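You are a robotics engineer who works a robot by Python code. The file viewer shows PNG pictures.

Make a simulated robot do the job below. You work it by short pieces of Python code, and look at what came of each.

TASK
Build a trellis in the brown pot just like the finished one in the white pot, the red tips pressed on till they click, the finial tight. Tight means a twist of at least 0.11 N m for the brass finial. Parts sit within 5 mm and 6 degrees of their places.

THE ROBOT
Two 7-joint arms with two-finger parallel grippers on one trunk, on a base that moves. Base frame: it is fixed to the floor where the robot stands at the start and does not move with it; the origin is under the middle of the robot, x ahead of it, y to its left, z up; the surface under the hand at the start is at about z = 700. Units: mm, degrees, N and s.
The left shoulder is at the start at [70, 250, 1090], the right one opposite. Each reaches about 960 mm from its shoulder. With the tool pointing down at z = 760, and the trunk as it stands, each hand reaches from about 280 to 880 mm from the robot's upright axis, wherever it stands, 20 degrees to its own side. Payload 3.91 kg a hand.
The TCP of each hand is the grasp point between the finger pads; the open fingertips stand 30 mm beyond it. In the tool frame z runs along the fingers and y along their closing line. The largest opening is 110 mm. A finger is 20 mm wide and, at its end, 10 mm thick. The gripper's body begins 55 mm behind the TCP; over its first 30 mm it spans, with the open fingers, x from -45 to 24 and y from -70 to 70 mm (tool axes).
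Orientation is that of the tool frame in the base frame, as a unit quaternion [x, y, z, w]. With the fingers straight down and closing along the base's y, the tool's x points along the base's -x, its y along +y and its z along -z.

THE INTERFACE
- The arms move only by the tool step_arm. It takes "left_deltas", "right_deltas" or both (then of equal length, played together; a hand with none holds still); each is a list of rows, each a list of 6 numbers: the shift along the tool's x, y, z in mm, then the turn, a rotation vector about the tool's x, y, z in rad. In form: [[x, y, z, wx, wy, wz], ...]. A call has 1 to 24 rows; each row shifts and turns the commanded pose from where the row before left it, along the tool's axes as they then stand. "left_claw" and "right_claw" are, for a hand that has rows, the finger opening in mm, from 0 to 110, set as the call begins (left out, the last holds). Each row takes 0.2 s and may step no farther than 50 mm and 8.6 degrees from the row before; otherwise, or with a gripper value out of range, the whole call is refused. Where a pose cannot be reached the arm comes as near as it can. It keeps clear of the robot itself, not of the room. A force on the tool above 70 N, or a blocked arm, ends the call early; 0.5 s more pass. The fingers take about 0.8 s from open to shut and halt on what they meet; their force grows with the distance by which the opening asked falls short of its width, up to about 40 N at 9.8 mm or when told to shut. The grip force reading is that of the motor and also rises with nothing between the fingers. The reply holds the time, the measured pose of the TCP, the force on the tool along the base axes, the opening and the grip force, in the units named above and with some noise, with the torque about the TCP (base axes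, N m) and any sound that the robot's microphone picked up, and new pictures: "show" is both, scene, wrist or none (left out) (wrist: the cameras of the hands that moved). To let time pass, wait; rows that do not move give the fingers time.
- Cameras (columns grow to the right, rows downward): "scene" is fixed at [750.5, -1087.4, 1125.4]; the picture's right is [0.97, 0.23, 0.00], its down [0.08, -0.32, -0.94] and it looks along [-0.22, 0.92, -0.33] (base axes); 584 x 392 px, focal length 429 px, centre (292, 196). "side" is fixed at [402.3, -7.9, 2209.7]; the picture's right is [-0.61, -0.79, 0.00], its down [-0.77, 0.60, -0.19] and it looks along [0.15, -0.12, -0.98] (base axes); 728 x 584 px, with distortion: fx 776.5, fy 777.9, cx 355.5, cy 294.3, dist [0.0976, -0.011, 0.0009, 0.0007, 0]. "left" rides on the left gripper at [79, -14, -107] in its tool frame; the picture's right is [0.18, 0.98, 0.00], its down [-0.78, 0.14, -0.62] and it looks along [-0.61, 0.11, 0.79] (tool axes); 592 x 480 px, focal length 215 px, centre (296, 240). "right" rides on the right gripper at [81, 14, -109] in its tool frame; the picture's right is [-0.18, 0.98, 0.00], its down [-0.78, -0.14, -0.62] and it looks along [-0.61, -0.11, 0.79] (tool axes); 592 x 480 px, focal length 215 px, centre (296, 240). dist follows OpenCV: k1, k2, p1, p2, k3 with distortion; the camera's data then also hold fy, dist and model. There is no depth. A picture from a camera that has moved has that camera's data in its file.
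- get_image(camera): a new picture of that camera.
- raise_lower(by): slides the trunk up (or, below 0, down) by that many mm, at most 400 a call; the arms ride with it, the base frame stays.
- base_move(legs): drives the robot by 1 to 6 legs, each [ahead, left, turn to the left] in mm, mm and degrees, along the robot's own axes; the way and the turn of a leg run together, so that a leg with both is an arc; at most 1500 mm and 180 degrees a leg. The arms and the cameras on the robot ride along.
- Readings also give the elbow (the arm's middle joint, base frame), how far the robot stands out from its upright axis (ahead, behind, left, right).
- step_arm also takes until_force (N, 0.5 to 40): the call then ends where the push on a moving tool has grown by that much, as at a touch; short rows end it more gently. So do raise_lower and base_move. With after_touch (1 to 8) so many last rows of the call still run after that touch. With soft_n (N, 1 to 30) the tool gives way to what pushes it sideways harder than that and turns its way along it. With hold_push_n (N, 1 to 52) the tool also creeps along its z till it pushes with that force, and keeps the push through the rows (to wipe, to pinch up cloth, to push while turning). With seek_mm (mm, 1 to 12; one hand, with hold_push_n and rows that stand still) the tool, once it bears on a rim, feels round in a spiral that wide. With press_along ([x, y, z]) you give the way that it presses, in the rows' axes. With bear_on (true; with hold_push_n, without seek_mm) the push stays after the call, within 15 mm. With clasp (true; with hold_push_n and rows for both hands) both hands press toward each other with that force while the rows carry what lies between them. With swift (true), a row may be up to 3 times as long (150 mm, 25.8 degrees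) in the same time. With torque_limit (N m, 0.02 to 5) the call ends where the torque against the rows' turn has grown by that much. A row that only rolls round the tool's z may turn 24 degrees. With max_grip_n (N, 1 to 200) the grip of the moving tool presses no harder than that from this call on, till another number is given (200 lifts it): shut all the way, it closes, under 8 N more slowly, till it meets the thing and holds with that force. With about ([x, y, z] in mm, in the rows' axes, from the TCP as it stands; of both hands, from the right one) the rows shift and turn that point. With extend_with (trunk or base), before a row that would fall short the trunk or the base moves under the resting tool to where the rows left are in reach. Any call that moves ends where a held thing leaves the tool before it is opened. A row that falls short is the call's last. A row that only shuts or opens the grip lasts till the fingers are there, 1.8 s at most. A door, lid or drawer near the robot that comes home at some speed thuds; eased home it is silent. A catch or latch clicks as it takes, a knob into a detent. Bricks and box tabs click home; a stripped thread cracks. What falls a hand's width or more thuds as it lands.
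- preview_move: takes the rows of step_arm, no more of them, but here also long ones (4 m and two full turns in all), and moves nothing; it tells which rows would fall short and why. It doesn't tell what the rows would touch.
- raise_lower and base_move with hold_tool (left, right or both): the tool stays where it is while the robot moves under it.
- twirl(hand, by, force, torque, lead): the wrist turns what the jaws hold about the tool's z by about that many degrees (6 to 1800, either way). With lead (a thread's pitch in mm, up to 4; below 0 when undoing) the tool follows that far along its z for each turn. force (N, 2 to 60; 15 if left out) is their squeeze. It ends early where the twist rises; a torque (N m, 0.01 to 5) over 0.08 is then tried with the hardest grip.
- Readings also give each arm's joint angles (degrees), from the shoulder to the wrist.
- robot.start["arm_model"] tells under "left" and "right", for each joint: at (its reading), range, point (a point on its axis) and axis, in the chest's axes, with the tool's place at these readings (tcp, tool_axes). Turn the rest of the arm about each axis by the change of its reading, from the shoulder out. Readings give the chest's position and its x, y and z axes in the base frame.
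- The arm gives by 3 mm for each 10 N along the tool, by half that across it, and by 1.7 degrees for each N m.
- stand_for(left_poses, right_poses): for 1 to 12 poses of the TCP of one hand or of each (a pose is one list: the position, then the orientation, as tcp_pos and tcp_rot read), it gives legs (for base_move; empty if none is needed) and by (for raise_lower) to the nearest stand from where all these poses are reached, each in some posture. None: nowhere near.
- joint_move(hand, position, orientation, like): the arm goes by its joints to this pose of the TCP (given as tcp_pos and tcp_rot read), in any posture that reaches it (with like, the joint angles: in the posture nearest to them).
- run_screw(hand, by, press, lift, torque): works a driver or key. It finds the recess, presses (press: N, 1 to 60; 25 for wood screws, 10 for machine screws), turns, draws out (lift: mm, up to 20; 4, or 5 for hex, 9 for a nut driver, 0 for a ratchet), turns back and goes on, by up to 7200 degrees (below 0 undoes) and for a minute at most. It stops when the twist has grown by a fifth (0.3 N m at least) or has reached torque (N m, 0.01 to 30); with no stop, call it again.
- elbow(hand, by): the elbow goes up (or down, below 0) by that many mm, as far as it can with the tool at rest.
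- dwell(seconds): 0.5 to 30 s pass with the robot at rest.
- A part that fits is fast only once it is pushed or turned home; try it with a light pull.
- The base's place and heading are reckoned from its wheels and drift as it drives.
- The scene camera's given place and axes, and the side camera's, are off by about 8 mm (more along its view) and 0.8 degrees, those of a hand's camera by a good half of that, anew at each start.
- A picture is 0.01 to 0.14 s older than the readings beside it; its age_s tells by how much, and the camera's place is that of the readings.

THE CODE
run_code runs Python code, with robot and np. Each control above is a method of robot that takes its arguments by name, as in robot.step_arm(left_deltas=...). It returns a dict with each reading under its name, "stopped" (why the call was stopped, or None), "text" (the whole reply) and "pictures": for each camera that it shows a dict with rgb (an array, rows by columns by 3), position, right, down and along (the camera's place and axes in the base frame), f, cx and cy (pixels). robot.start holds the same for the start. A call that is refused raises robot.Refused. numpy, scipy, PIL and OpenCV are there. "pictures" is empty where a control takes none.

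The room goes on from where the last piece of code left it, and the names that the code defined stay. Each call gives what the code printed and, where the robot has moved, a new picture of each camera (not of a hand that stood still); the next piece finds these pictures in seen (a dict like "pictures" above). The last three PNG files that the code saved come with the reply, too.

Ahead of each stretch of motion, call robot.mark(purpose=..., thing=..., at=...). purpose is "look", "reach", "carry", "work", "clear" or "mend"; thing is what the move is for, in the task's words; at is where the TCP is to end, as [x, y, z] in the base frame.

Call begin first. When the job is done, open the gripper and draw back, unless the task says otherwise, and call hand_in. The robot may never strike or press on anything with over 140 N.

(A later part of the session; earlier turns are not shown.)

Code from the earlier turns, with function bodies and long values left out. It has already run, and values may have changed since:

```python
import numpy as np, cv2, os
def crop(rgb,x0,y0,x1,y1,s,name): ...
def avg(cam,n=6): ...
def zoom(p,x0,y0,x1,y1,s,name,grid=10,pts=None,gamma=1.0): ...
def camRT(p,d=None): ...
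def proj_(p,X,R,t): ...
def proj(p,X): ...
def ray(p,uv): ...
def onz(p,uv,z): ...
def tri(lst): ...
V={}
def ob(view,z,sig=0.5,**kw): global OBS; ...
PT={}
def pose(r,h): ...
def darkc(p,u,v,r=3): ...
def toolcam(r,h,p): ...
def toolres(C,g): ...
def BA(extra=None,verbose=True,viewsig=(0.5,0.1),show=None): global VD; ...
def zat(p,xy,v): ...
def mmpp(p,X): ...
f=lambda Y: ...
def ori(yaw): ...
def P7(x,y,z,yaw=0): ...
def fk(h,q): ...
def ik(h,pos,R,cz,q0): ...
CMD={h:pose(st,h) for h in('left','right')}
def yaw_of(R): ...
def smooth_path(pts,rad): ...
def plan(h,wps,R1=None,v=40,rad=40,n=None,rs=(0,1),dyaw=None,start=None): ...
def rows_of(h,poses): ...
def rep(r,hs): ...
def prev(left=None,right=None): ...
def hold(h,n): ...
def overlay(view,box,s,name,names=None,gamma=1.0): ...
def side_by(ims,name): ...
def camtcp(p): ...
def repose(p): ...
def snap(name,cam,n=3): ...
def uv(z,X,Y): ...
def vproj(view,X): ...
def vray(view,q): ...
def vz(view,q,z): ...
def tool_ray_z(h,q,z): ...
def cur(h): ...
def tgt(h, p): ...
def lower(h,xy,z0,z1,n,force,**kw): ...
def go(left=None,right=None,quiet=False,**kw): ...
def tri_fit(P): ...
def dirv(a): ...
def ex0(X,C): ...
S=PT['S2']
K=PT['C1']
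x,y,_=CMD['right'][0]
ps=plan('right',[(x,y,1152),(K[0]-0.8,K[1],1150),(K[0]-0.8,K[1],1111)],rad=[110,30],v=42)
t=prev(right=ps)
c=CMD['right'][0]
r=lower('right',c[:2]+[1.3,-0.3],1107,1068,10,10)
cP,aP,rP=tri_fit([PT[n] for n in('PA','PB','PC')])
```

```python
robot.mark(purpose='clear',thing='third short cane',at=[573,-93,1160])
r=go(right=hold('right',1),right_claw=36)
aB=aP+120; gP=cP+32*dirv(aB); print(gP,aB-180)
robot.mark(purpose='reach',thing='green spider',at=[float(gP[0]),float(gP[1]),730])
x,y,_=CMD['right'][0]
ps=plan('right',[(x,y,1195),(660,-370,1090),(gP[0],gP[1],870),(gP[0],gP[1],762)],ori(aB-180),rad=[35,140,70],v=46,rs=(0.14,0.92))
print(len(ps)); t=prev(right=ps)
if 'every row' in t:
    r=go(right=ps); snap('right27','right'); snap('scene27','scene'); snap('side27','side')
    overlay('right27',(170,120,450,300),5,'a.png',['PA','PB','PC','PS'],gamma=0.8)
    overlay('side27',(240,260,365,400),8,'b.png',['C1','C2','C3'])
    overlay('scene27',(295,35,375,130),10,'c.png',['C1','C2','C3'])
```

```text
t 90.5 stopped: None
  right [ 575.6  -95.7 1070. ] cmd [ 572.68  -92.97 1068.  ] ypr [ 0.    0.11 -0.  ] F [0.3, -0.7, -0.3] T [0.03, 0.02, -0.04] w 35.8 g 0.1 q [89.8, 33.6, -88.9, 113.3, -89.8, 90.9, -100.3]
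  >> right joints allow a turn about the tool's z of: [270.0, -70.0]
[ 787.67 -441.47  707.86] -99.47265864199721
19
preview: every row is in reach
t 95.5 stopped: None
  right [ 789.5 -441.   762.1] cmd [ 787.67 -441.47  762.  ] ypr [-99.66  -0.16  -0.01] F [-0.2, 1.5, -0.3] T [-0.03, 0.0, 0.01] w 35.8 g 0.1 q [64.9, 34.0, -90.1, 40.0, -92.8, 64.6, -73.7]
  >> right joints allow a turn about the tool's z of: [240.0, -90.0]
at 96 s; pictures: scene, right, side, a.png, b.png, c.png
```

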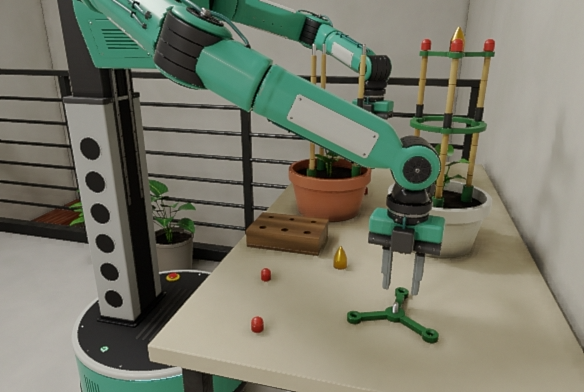

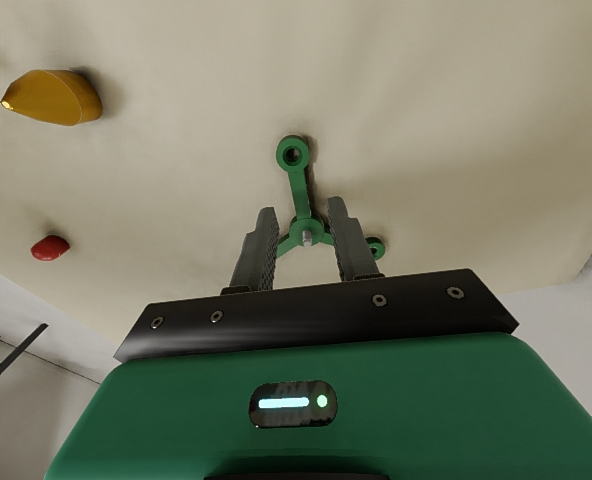

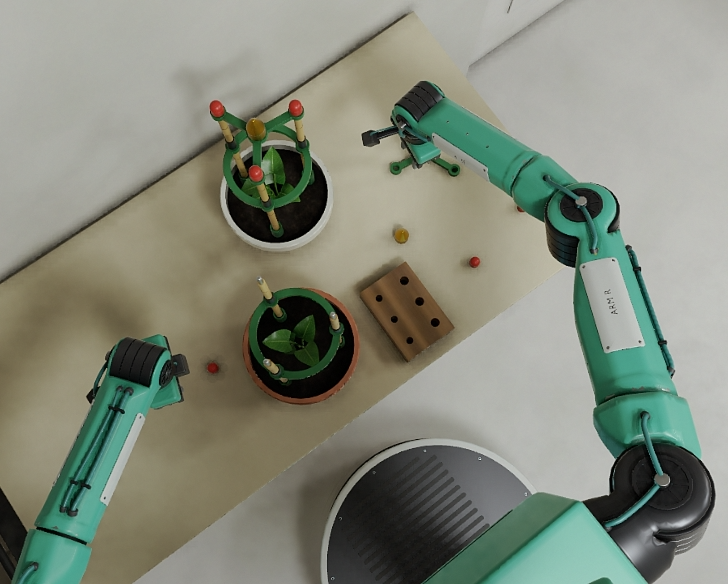

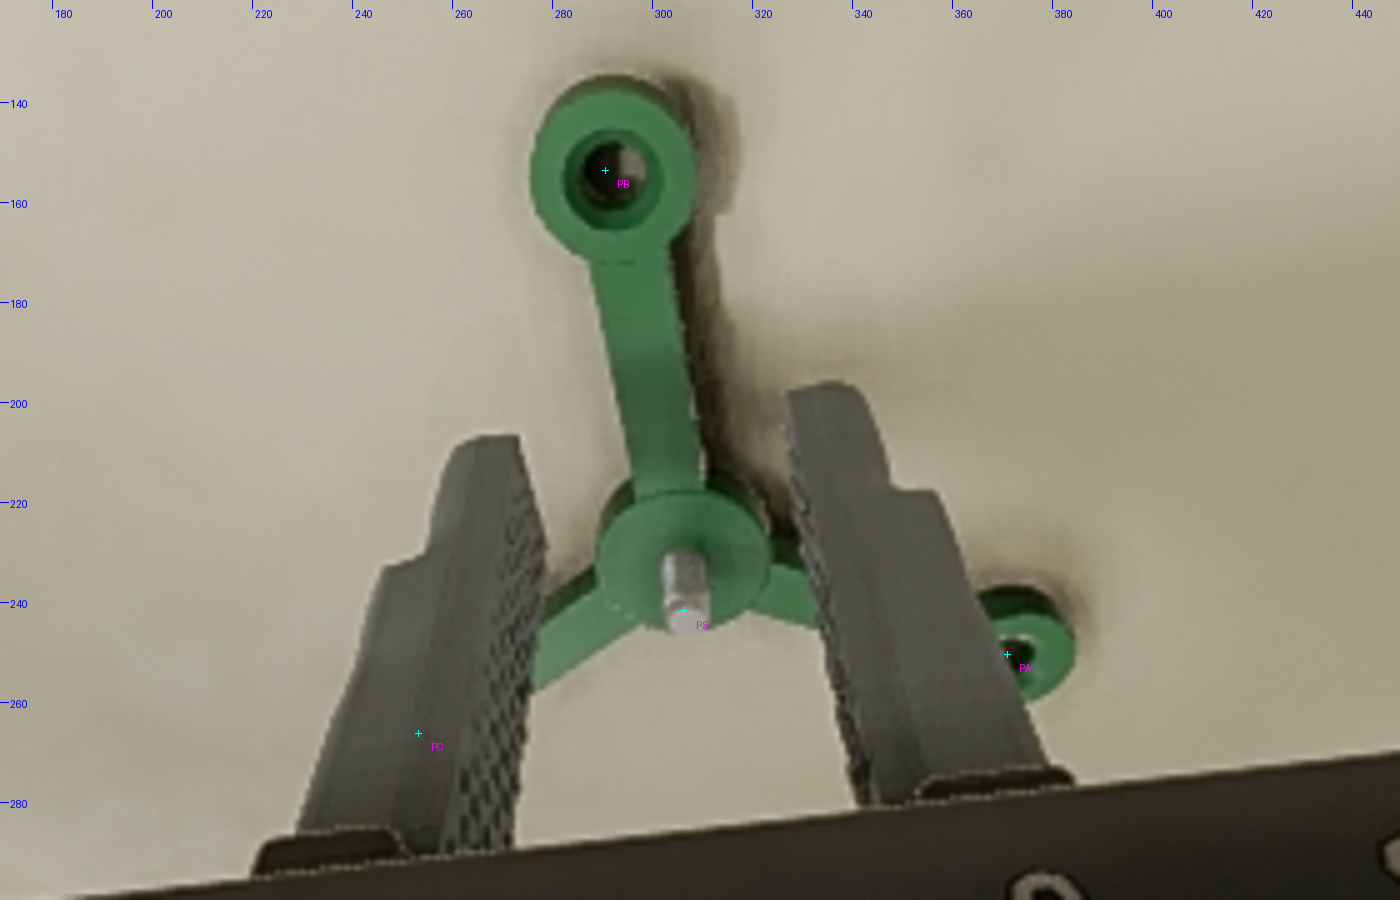

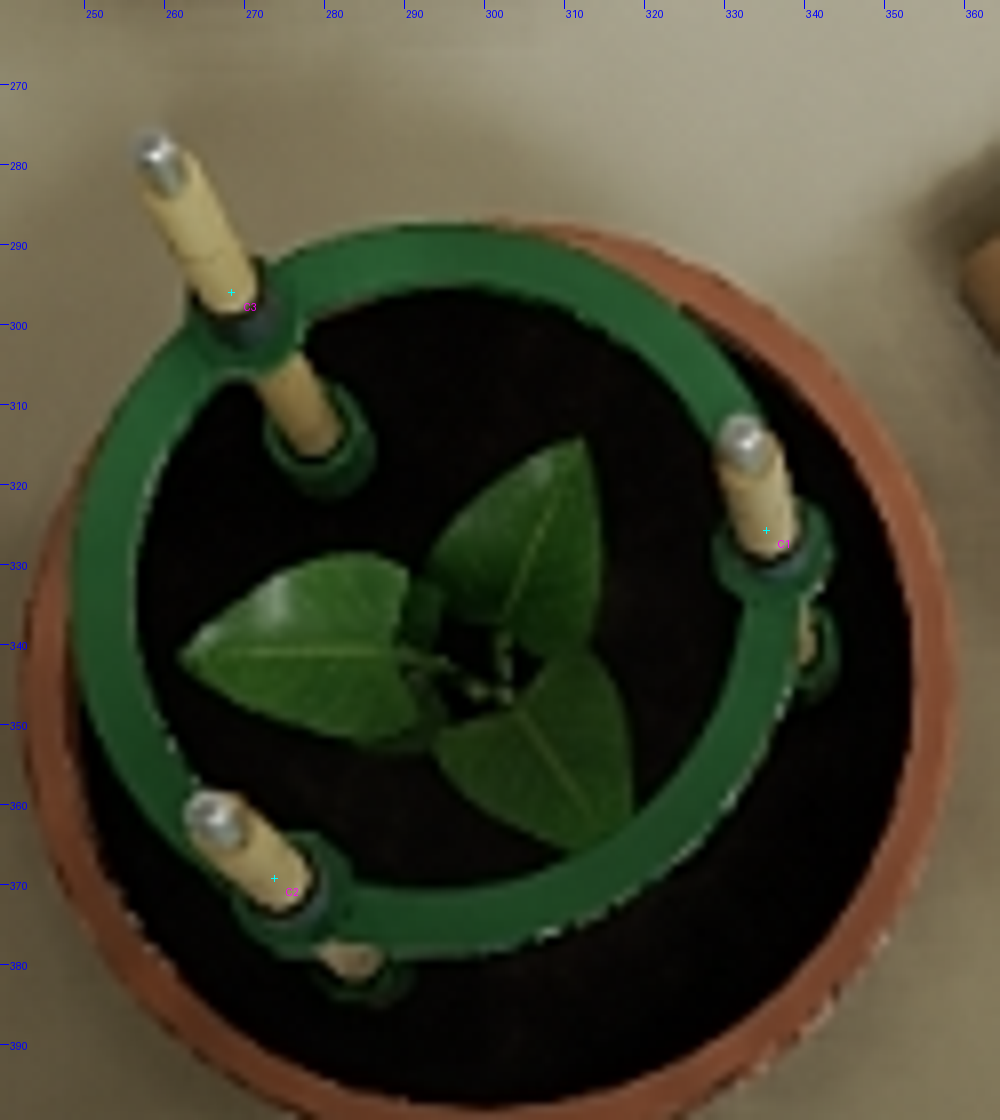

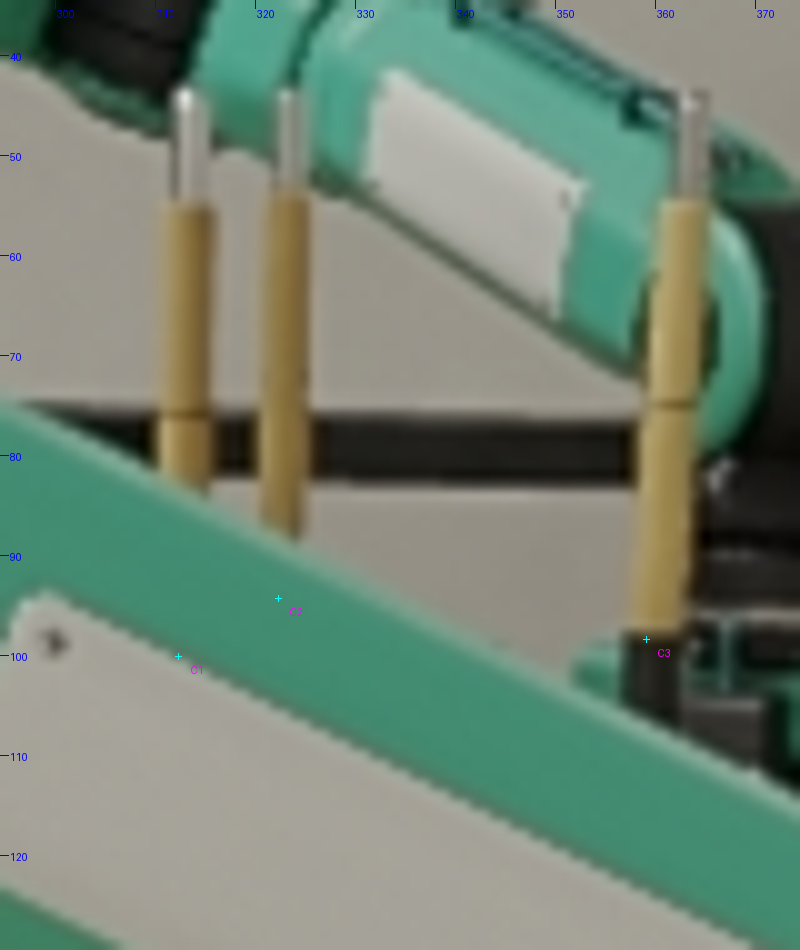

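```python
zs=(240,260,8); zc=(295,35,10)
for n,a,b in(('D1',(742,437),(190,102)),('D2',(213,816),(292,100)),('D3',(157,152),(692,103))):
    PT[n]=tri([(V['side27'],uv(zs,*a)),(V['scene27'],uv(zc,*b))]); print(n,PT[n])
cD,aD,rD=tri_fit([PT[n] for n in('D1','D2','D3')]); print(cD,aD,rD,[np.linalg.norm(PT[a]-PT[b]) for a,b in(('D1','D2'),('D2','D3'),('D3','D1'))])
z=(170,120,5)
for zz in(52,54):
    e,h_=[tool_ray_z('right',uv(z,*q),zz) for q in[(614,181),(684,561)]]; print(e,h_,np.linalg.norm(e-h_),np.degrees(np.arctan2((e-h_)[1],(e-h_)[0])))
c=CMD['right'][0]; R1=CMD['right'][1]
r=lower('right',c[:2],756,730.5,5,4)
assert r['right_tcp_pos'][2]<735
r=go(right=hold('right',1),right_claw=0)
snap('right28','right'); overlay('right28',(170,120,450,300),5,'a.png',['PA','PB','PC','PS'],gamma=0.8)
```

```text
D1 [ 571.89  -90.91 1113.23]
D2 [ 575.81   24.09 1112.72]
D3 [ 678.3   -38.86 1112.76]
[ 608.67  -35.23 1112.91] -2.480372721585883 68.08847519741185 [np.float64(115.06520906662917), np.float64(120.27814811057846), np.float64(118.45609095060406)]
[34.42 -0.64 52.  ] [-32.1   -0.62  52.  ] 66.52196820039767 -0.018339942191543026
[33.84 -0.79 54.  ] [-33.55  -0.77  54.  ] 67.38546181586953 -0.018339942191542655
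t 97.4 stopped: None
  right [ 790.2 -441.8  731.1] cmd [ 787.67 -441.47  730.5 ] ypr [-99.66  -0.16  -0.01] F [0.0, 0.7, -0.4] T [0.02, 0.03, 0.0] w 35.8 g 0.1 q [62.4, 29.7, -89.2, 31.4, -91.6, 62.5, -78.5]
  >> right joints allow a turn about the tool's z of: [250.0, -90.0]
t 97.9 stopped: None
  right [ 789.8 -442.   731.1] cmd [ 787.67 -441.47  730.5 ] ypr [-99.66  -0.09   0.07] F [0.6, 0.2, 0.5] T [0.03, 0.01, 0.01] w 10.7 g 40.0 q [62.4, 29.8, -89.2, 31.5, -91.5, 62.5, -78.5]
  >> right joints allow a turn about the tool's z of: [250.0, -90.0]
at 98 s; pictures: scene, right, side, a.png
```

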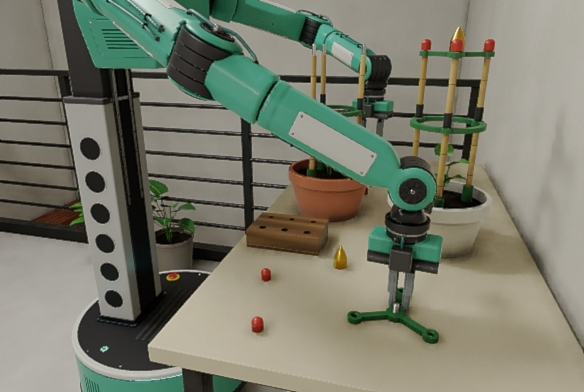

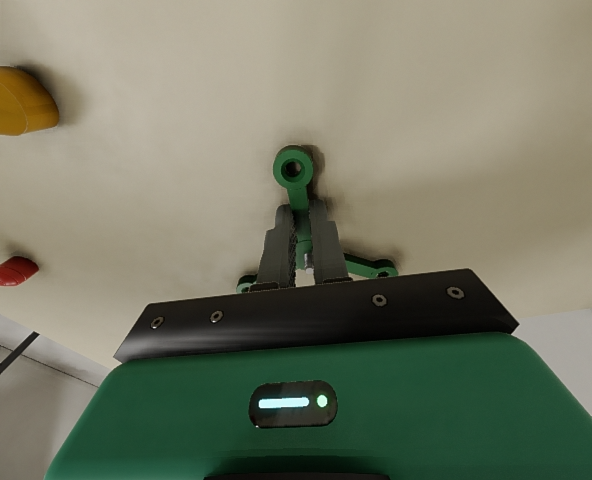

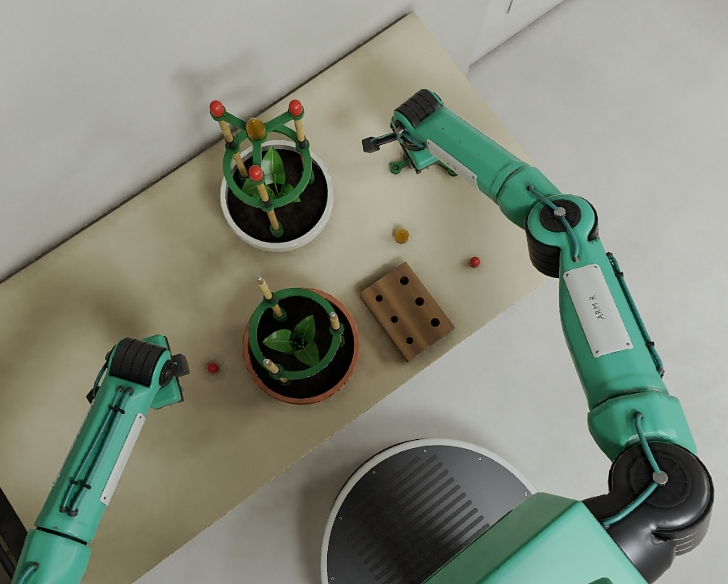

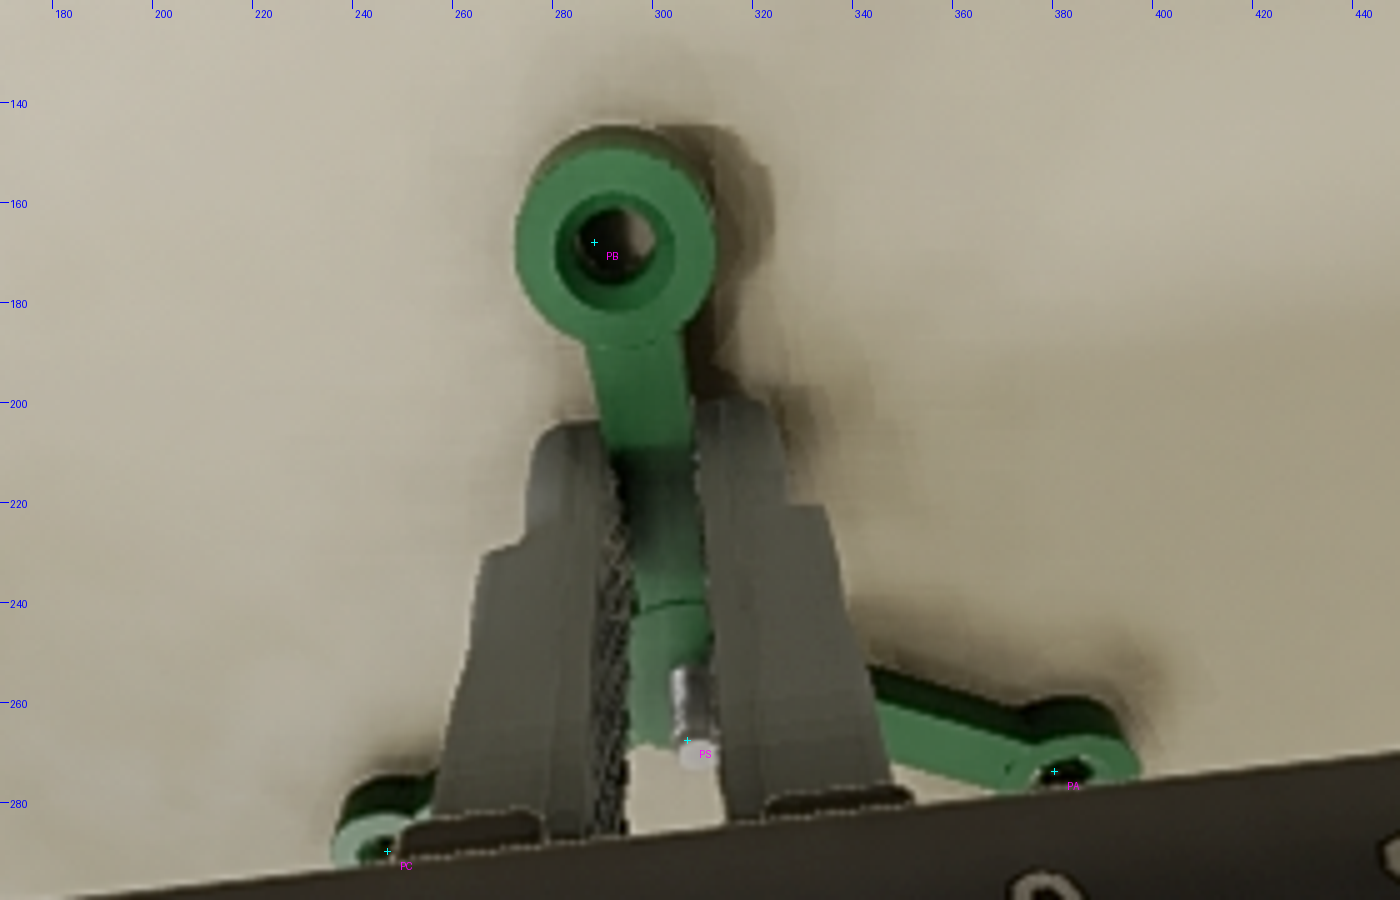

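```python
z=(170,120,5)
E=np.array([tool_ray_z('right',uv(z,*q),23) for q in[(615,251),(1066,774),(383,853)]]); print(E,[np.linalg.norm(E[i]-E[i-1]) for i in range(3)])
ct,at,rt=tri_fit(E); print(ct,at,rt)
yawS=aD+120-180+at
R1=ori(yawS); T=cD-R1.apply([ct[0],ct[1],0]); print(T,yawS)
robot.mark(purpose='carry',thing='green spider',at=[float(T[0]),float(T[1]),1123])
x,y,_=CMD['right'][0]
ps=plan('right',[(x,y,860),(670,-340,1192),(T[0]-1,T[1]+0.5,1190),(T[0]-1,T[1]+0.5,1161)],R1,rad=[80,120,25],v=42,rs=(0.1,0.85))
print(len(ps)); t=prev(right=ps)
if 'every row' in t:
    r=go(right=ps); snap('right29','right'); snap('scene29','scene'); snap('side29','side')
    overlay('right29',(200,110,420,300),6,'a.png',['D1','D2','D3'],gamma=0.8)
    overlay('side29',(230,250,365,400),7,'b.png',['D1','D2','D3'])
    overlay('scene29',(295,10,385,80),12,'c.png',['D1','D2','D3'])
```

```text
[[ 34.96   0.15  23.  ]
 [-66.12  58.53  23.  ]
 [-66.63 -62.01  23.  ]] [np.float64(119.10172677538215), np.float64(116.73336630083243), np.float64(120.54110842649663)]
[-32.6   -1.11  23.  ] 0.4036570560785522 68.58467602392143
[ 594.38   -5.9  1112.91] -62.07671566550733
22
preview: every row is in reach
t 103.5 stopped: None
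  right [ 595.2   -5.6 1163.1] cmd [ 593.38   -5.4  1161.  ] ypr [-62.26   0.26   0.02] F [-0.2, 0.0, -0.6] T [0.04, 0.02, 0.0] w 10.7 g 40.2 q [98.4, 19.8, -85.4, 101.0, -80.9, 95.8, -35.6]
  >> right joints allow a turn about the tool's z of: [210.0, -130.0]
at 103 s; pictures: scene, right, side, a.png, b.png, c.png
```

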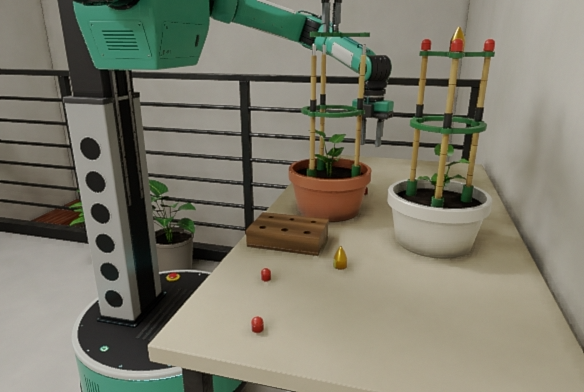

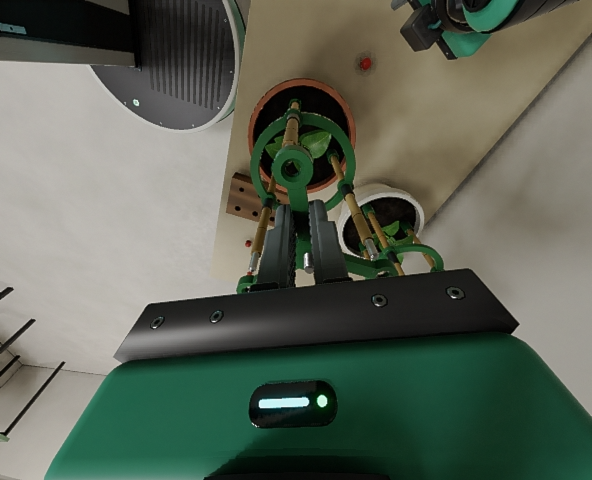

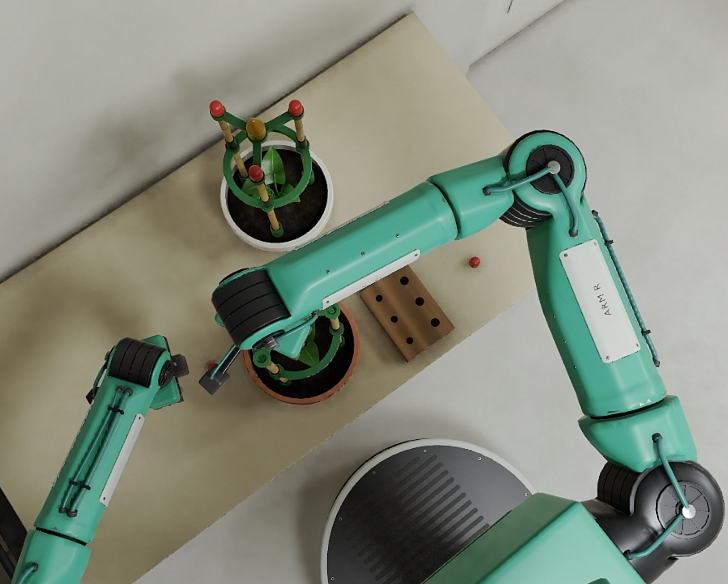

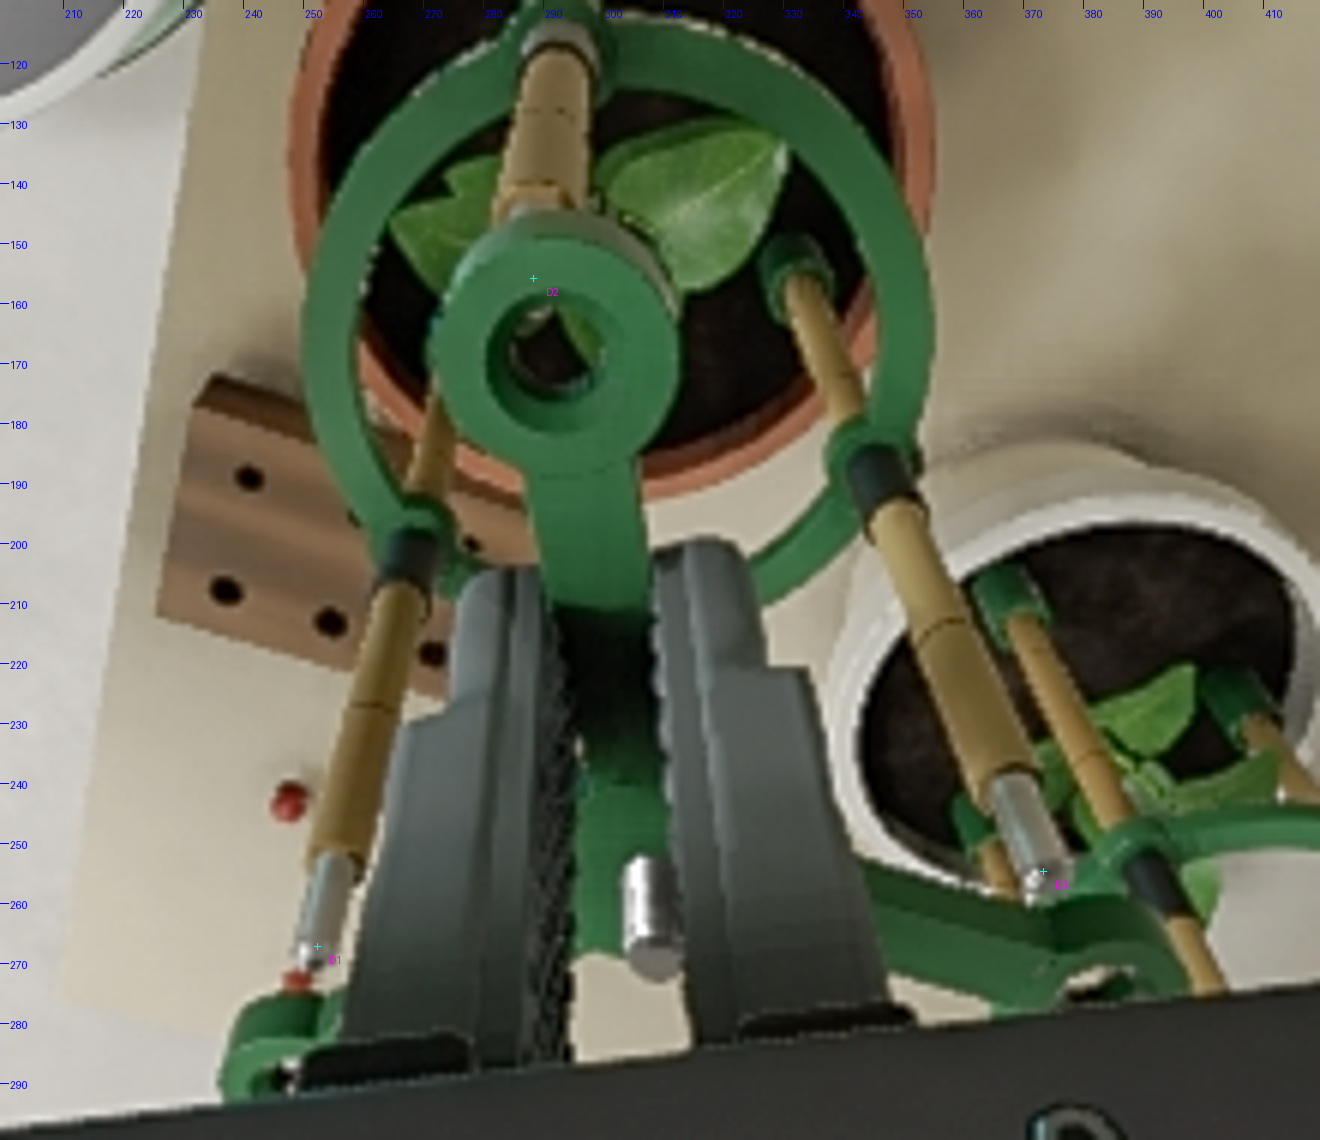

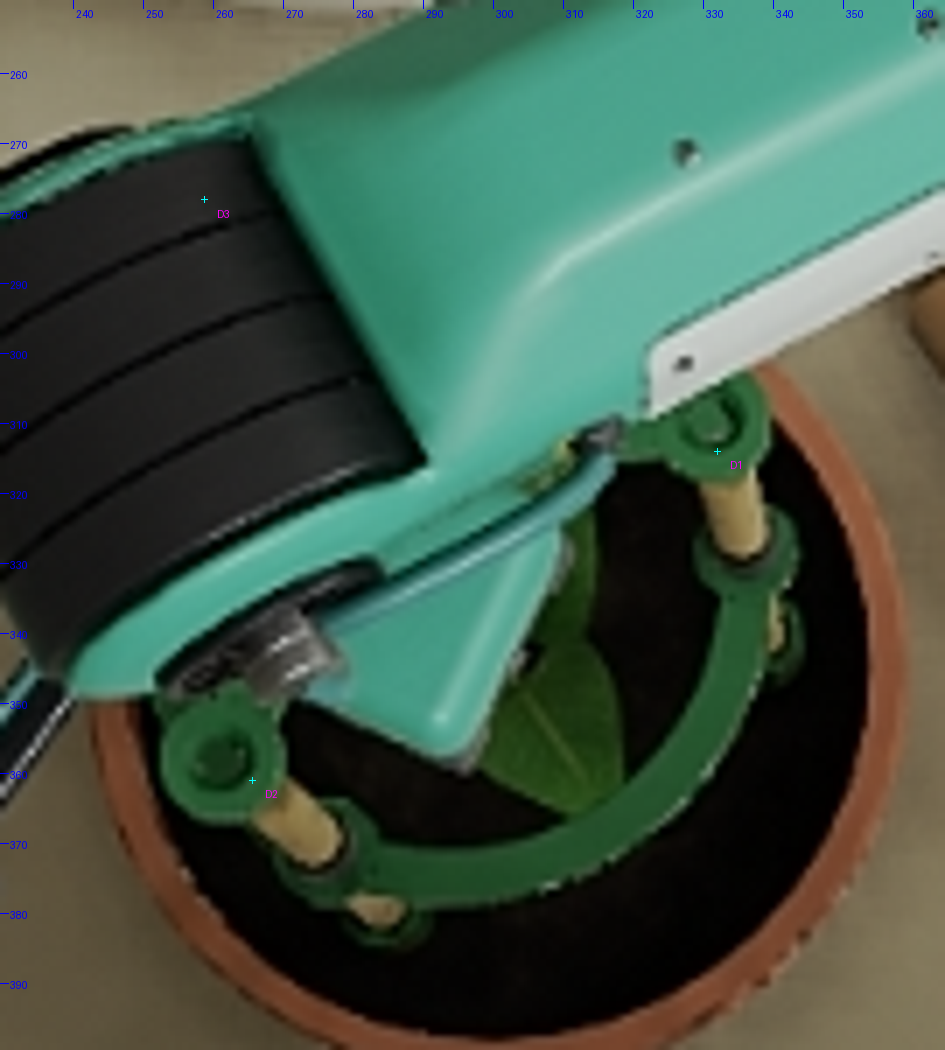

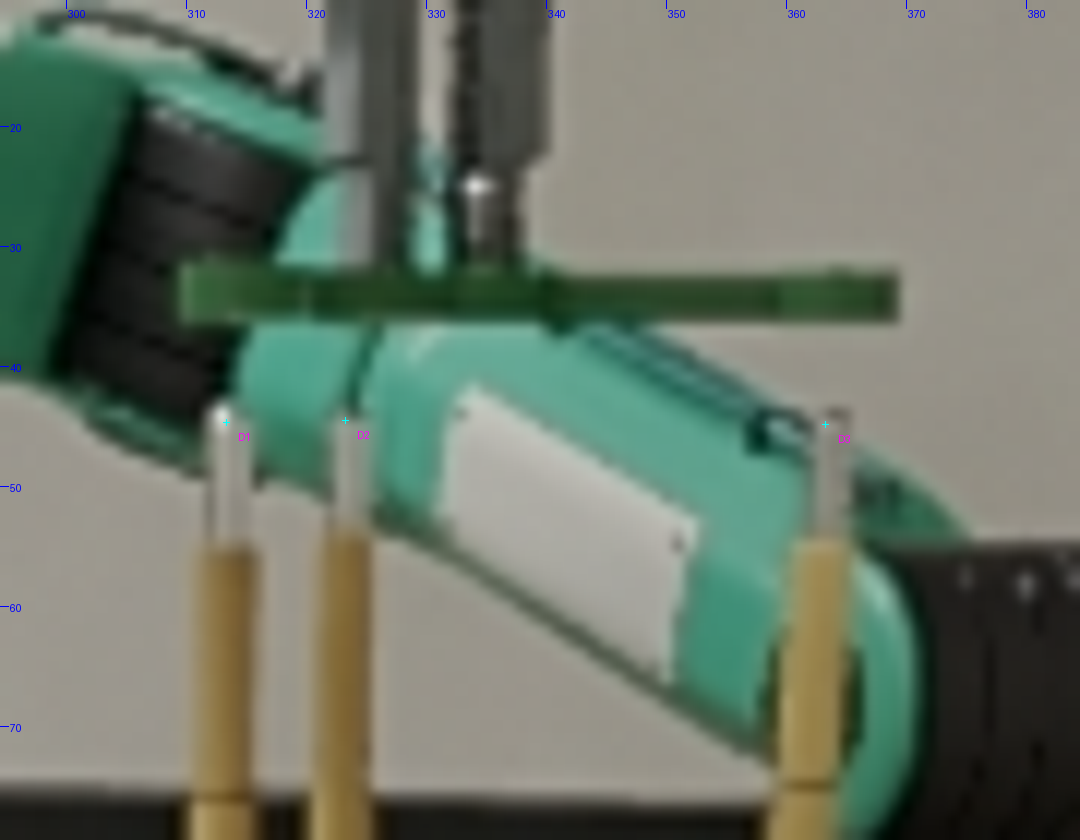

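```python
zt=zat(V['scene29'],(572,-92),10+262/12-.5); print('top',zt,zat(V['scene29'],(677,-38),10+272/12-.5),'bottom',zat(V['scene29'],(572,-92),10+322/12-.5))
z=(230,250,7); print('side eyes',onz(V['side29'],uv(z,712,417),1140),onz(V['side29'],uv(z,220,757),1140))
p,R=V['right29']['tcp']; print('hand eyes',p+R.apply(E))
z=(200,110,6); print('hand pins',onz(V['right29'],uv(z,318,950),1113),onz(V['right29'],uv(z,1043,878),1113),onz(V['right29'],uv(z,541,226),1091))
print('pins',PT['D1'],PT['D2'],PT['D3'])
z=(295,10,12)
def sceneoff(view,q,X):
    p=V[view]; return (q[0]-proj(p,X)[0,0])*mmpp(p,X)
print('scene eye-pin along right',sceneoff('scene29',uv(z,243,292),np.r_[PT['D1'][:2],1135]),sceneoff('scene29',uv(z,838,296),np.r_[PT['D3'][:2],1135]),'pins now',sceneoff('scene29',uv(z,230,422),PT['D1']),sceneoff('scene29',uv(z,831,422),PT['D3']))
```

```text
top 1141.037228274162 1139.95345724979 bottom 1130.7223898903171
side eyes [ 574.02  -92.12 1140.  ] [ 579.16   25.64 1140.  ]
hand eyes [[ 578.95   25.42 1140.18]
 [ 677.67  -36.87 1139.72]
 [ 571.22  -93.43 1140.18]]
hand pins [ 572.2   -92.03 1113.  ] [ 678.83  -39.97 1113.  ] [ 575.89   24.18 1091.  ]
pins [ 571.89  -90.91 1113.23] [ 575.81   24.09 1112.72] [ 678.3   -38.86 1112.76]
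scene eye-pin along right 2.720181199915576 1.01239690729166 pins now 0.7331956521057446 0.9854668529224545
at 103 s; pictures: none, as the robot has not moved
```

```python
c=CMD['right'][0]
r=lower('right',c[:2]+[-1.0,-0.7],1156,1118,10,8)
snap('right30','right'); snap('scene30','scene')
side_by([zoom(V['right30'],220,120,420,300,4,None,20,gamma=0.8),zoom(V['scene30'],300,20,380,130,8,None)],'a.png')
```

```text
t 105.8 stopped: None
  right [ 593.    -6.4 1122. ] cmd [ 592.38   -6.1  1118.  ] ypr [-62.26   0.06  -0.1 ] F [0.7, -0.4, 6.6] T [-0.01, 0.01, -0.02] w 10.7 g 40.5 q [95.2, 20.1, -87.6, 102.4, -84.5, 93.1, -35.1]
  >> right joints allow a turn about the tool's z of: [210.0, -130.0]
at 106 s; pictures: scene, right, side, a.png
```

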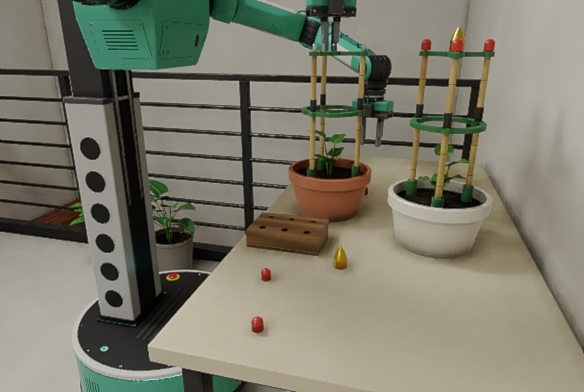

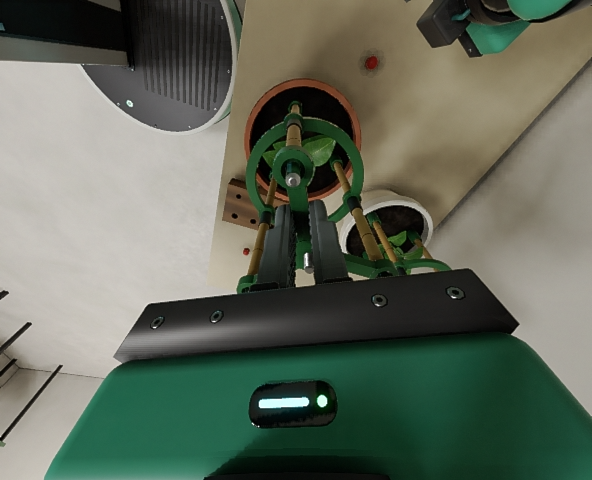

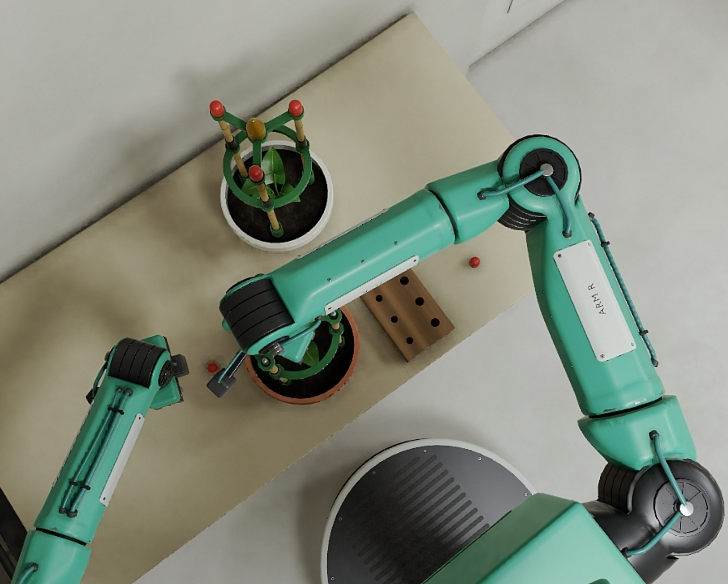

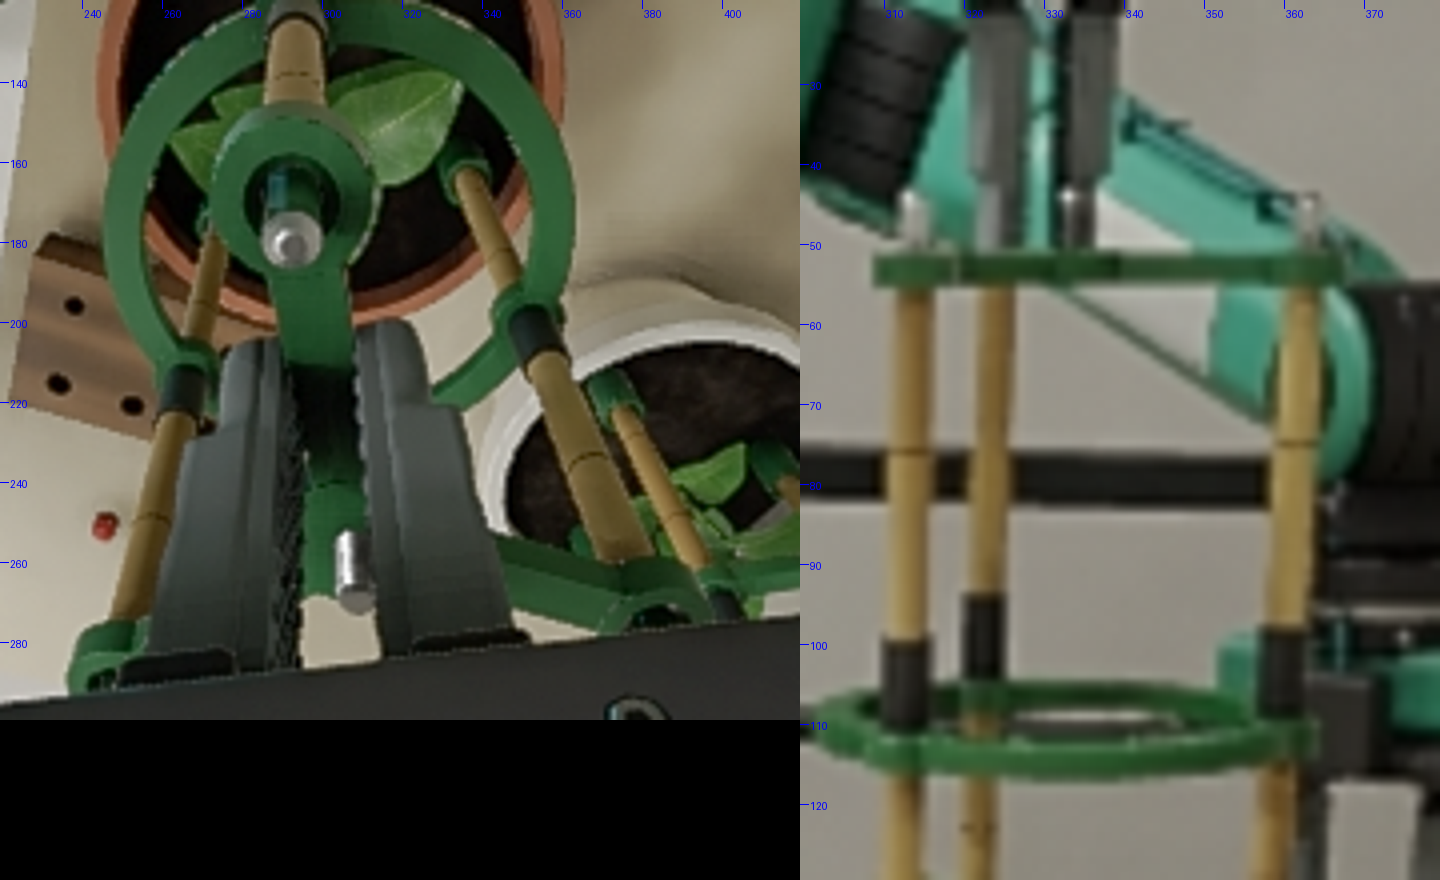

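```python
robot.mark(purpose='clear',thing='green spider',at=[593,-6,1170])
r=go(right=hold('right',1),right_claw=40)
print(cur('left')[0],CMD['left'][0],PT['T1'],PT['T2'],PT['T3'])
robot.mark(purpose='reach',thing='red tips',at=[547,-408,735])
x,y,_=CMD['right'][0]; A=PT['T1']; B=PT['T3']
pr=plan('right',[(x,y,1200),(560,-250,1185),(A[0]-1,A[1],950),(A[0]-1,A[1],734.5)],ori(0),rad=[35,110,110],v=44,rs=(0.1,0.85))
pl=plan('left',[(B[0]+2,B[1]+0.5,800),(B[0]+2,B[1]+0.5,733.5)],rad=35,n=len(pr))
t=prev(pl,pr)
if 'every row' in t:
    r=go(pl,pr,left_claw=44,right_claw=44); snap('right31','right'); snap('left31','left'); snap('scene31','scene'); snap('side31','side')
    side_by([overlay('right31',(240,160,370,280),5,None,['T1']),overlay('left31',(230,160,360,280),5,None,['T3'])],'a.png')
    overlay('side31',(240,255,365,400),8,'b.png',['D1','D2','D3'])
    overlay('scene31',(295,25,385,75),12,'c.png',['D1','D2','D3'])
```

```text
t 106.7 stopped: None
  right [ 594.2   -6.4 1121.9] cmd [ 592.38   -6.1  1118.  ] ypr [-62.52   0.22  -0.14] F [0.5, -1.2, -0.1] T [0.01, -0.01, 0.01] w 39.7 g 0.1 q [95.2, 20.1, -87.5, 102.3, -84.4, 93.2, -35.2]
  >> right joints allow a turn about the tool's z of: [210.0, -130.0]
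[695.7 176.8 862.2] [700. 175. 860.] [ 545.92 -407.99  708.83] [ 575.91 -556.04  708.79] [691.34 124.19 709.05]
preview: every row is in reach
t 111.9 stopped: None
  left [692.7 123.2 735.9] cmd [693.34 124.69 733.5 ] ypr [-109.95   -0.09    0.07] F [0.6, 0.0, -0.3] T [-0.01, -0.01, -0.02] w 44.3 g 0.0 q [62.5, 22.7, -95.9, 70.9, 69.8, -66.6, -56.1]
  right [ 546.1 -407.7  733.9] cmd [ 544.92 -407.99  734.5 ] ypr [-0.11 -0.    0.11] F [-0.3, -0.1, 0.2] T [-0.01, 0.0, 0.0] w 43.9 g 0.0 q [58.1, 62.2, -99.9, 96.4, -112.5, 54.6, -137.2]
  >> left joints allow a turn about the tool's z of: [110.0, -270.0]
  >> right joints allow a turn about the tool's z of: [320.0, -30.0]
at 112 s; pictures: scene, right, left, side, a.png, b.png, c.png
```

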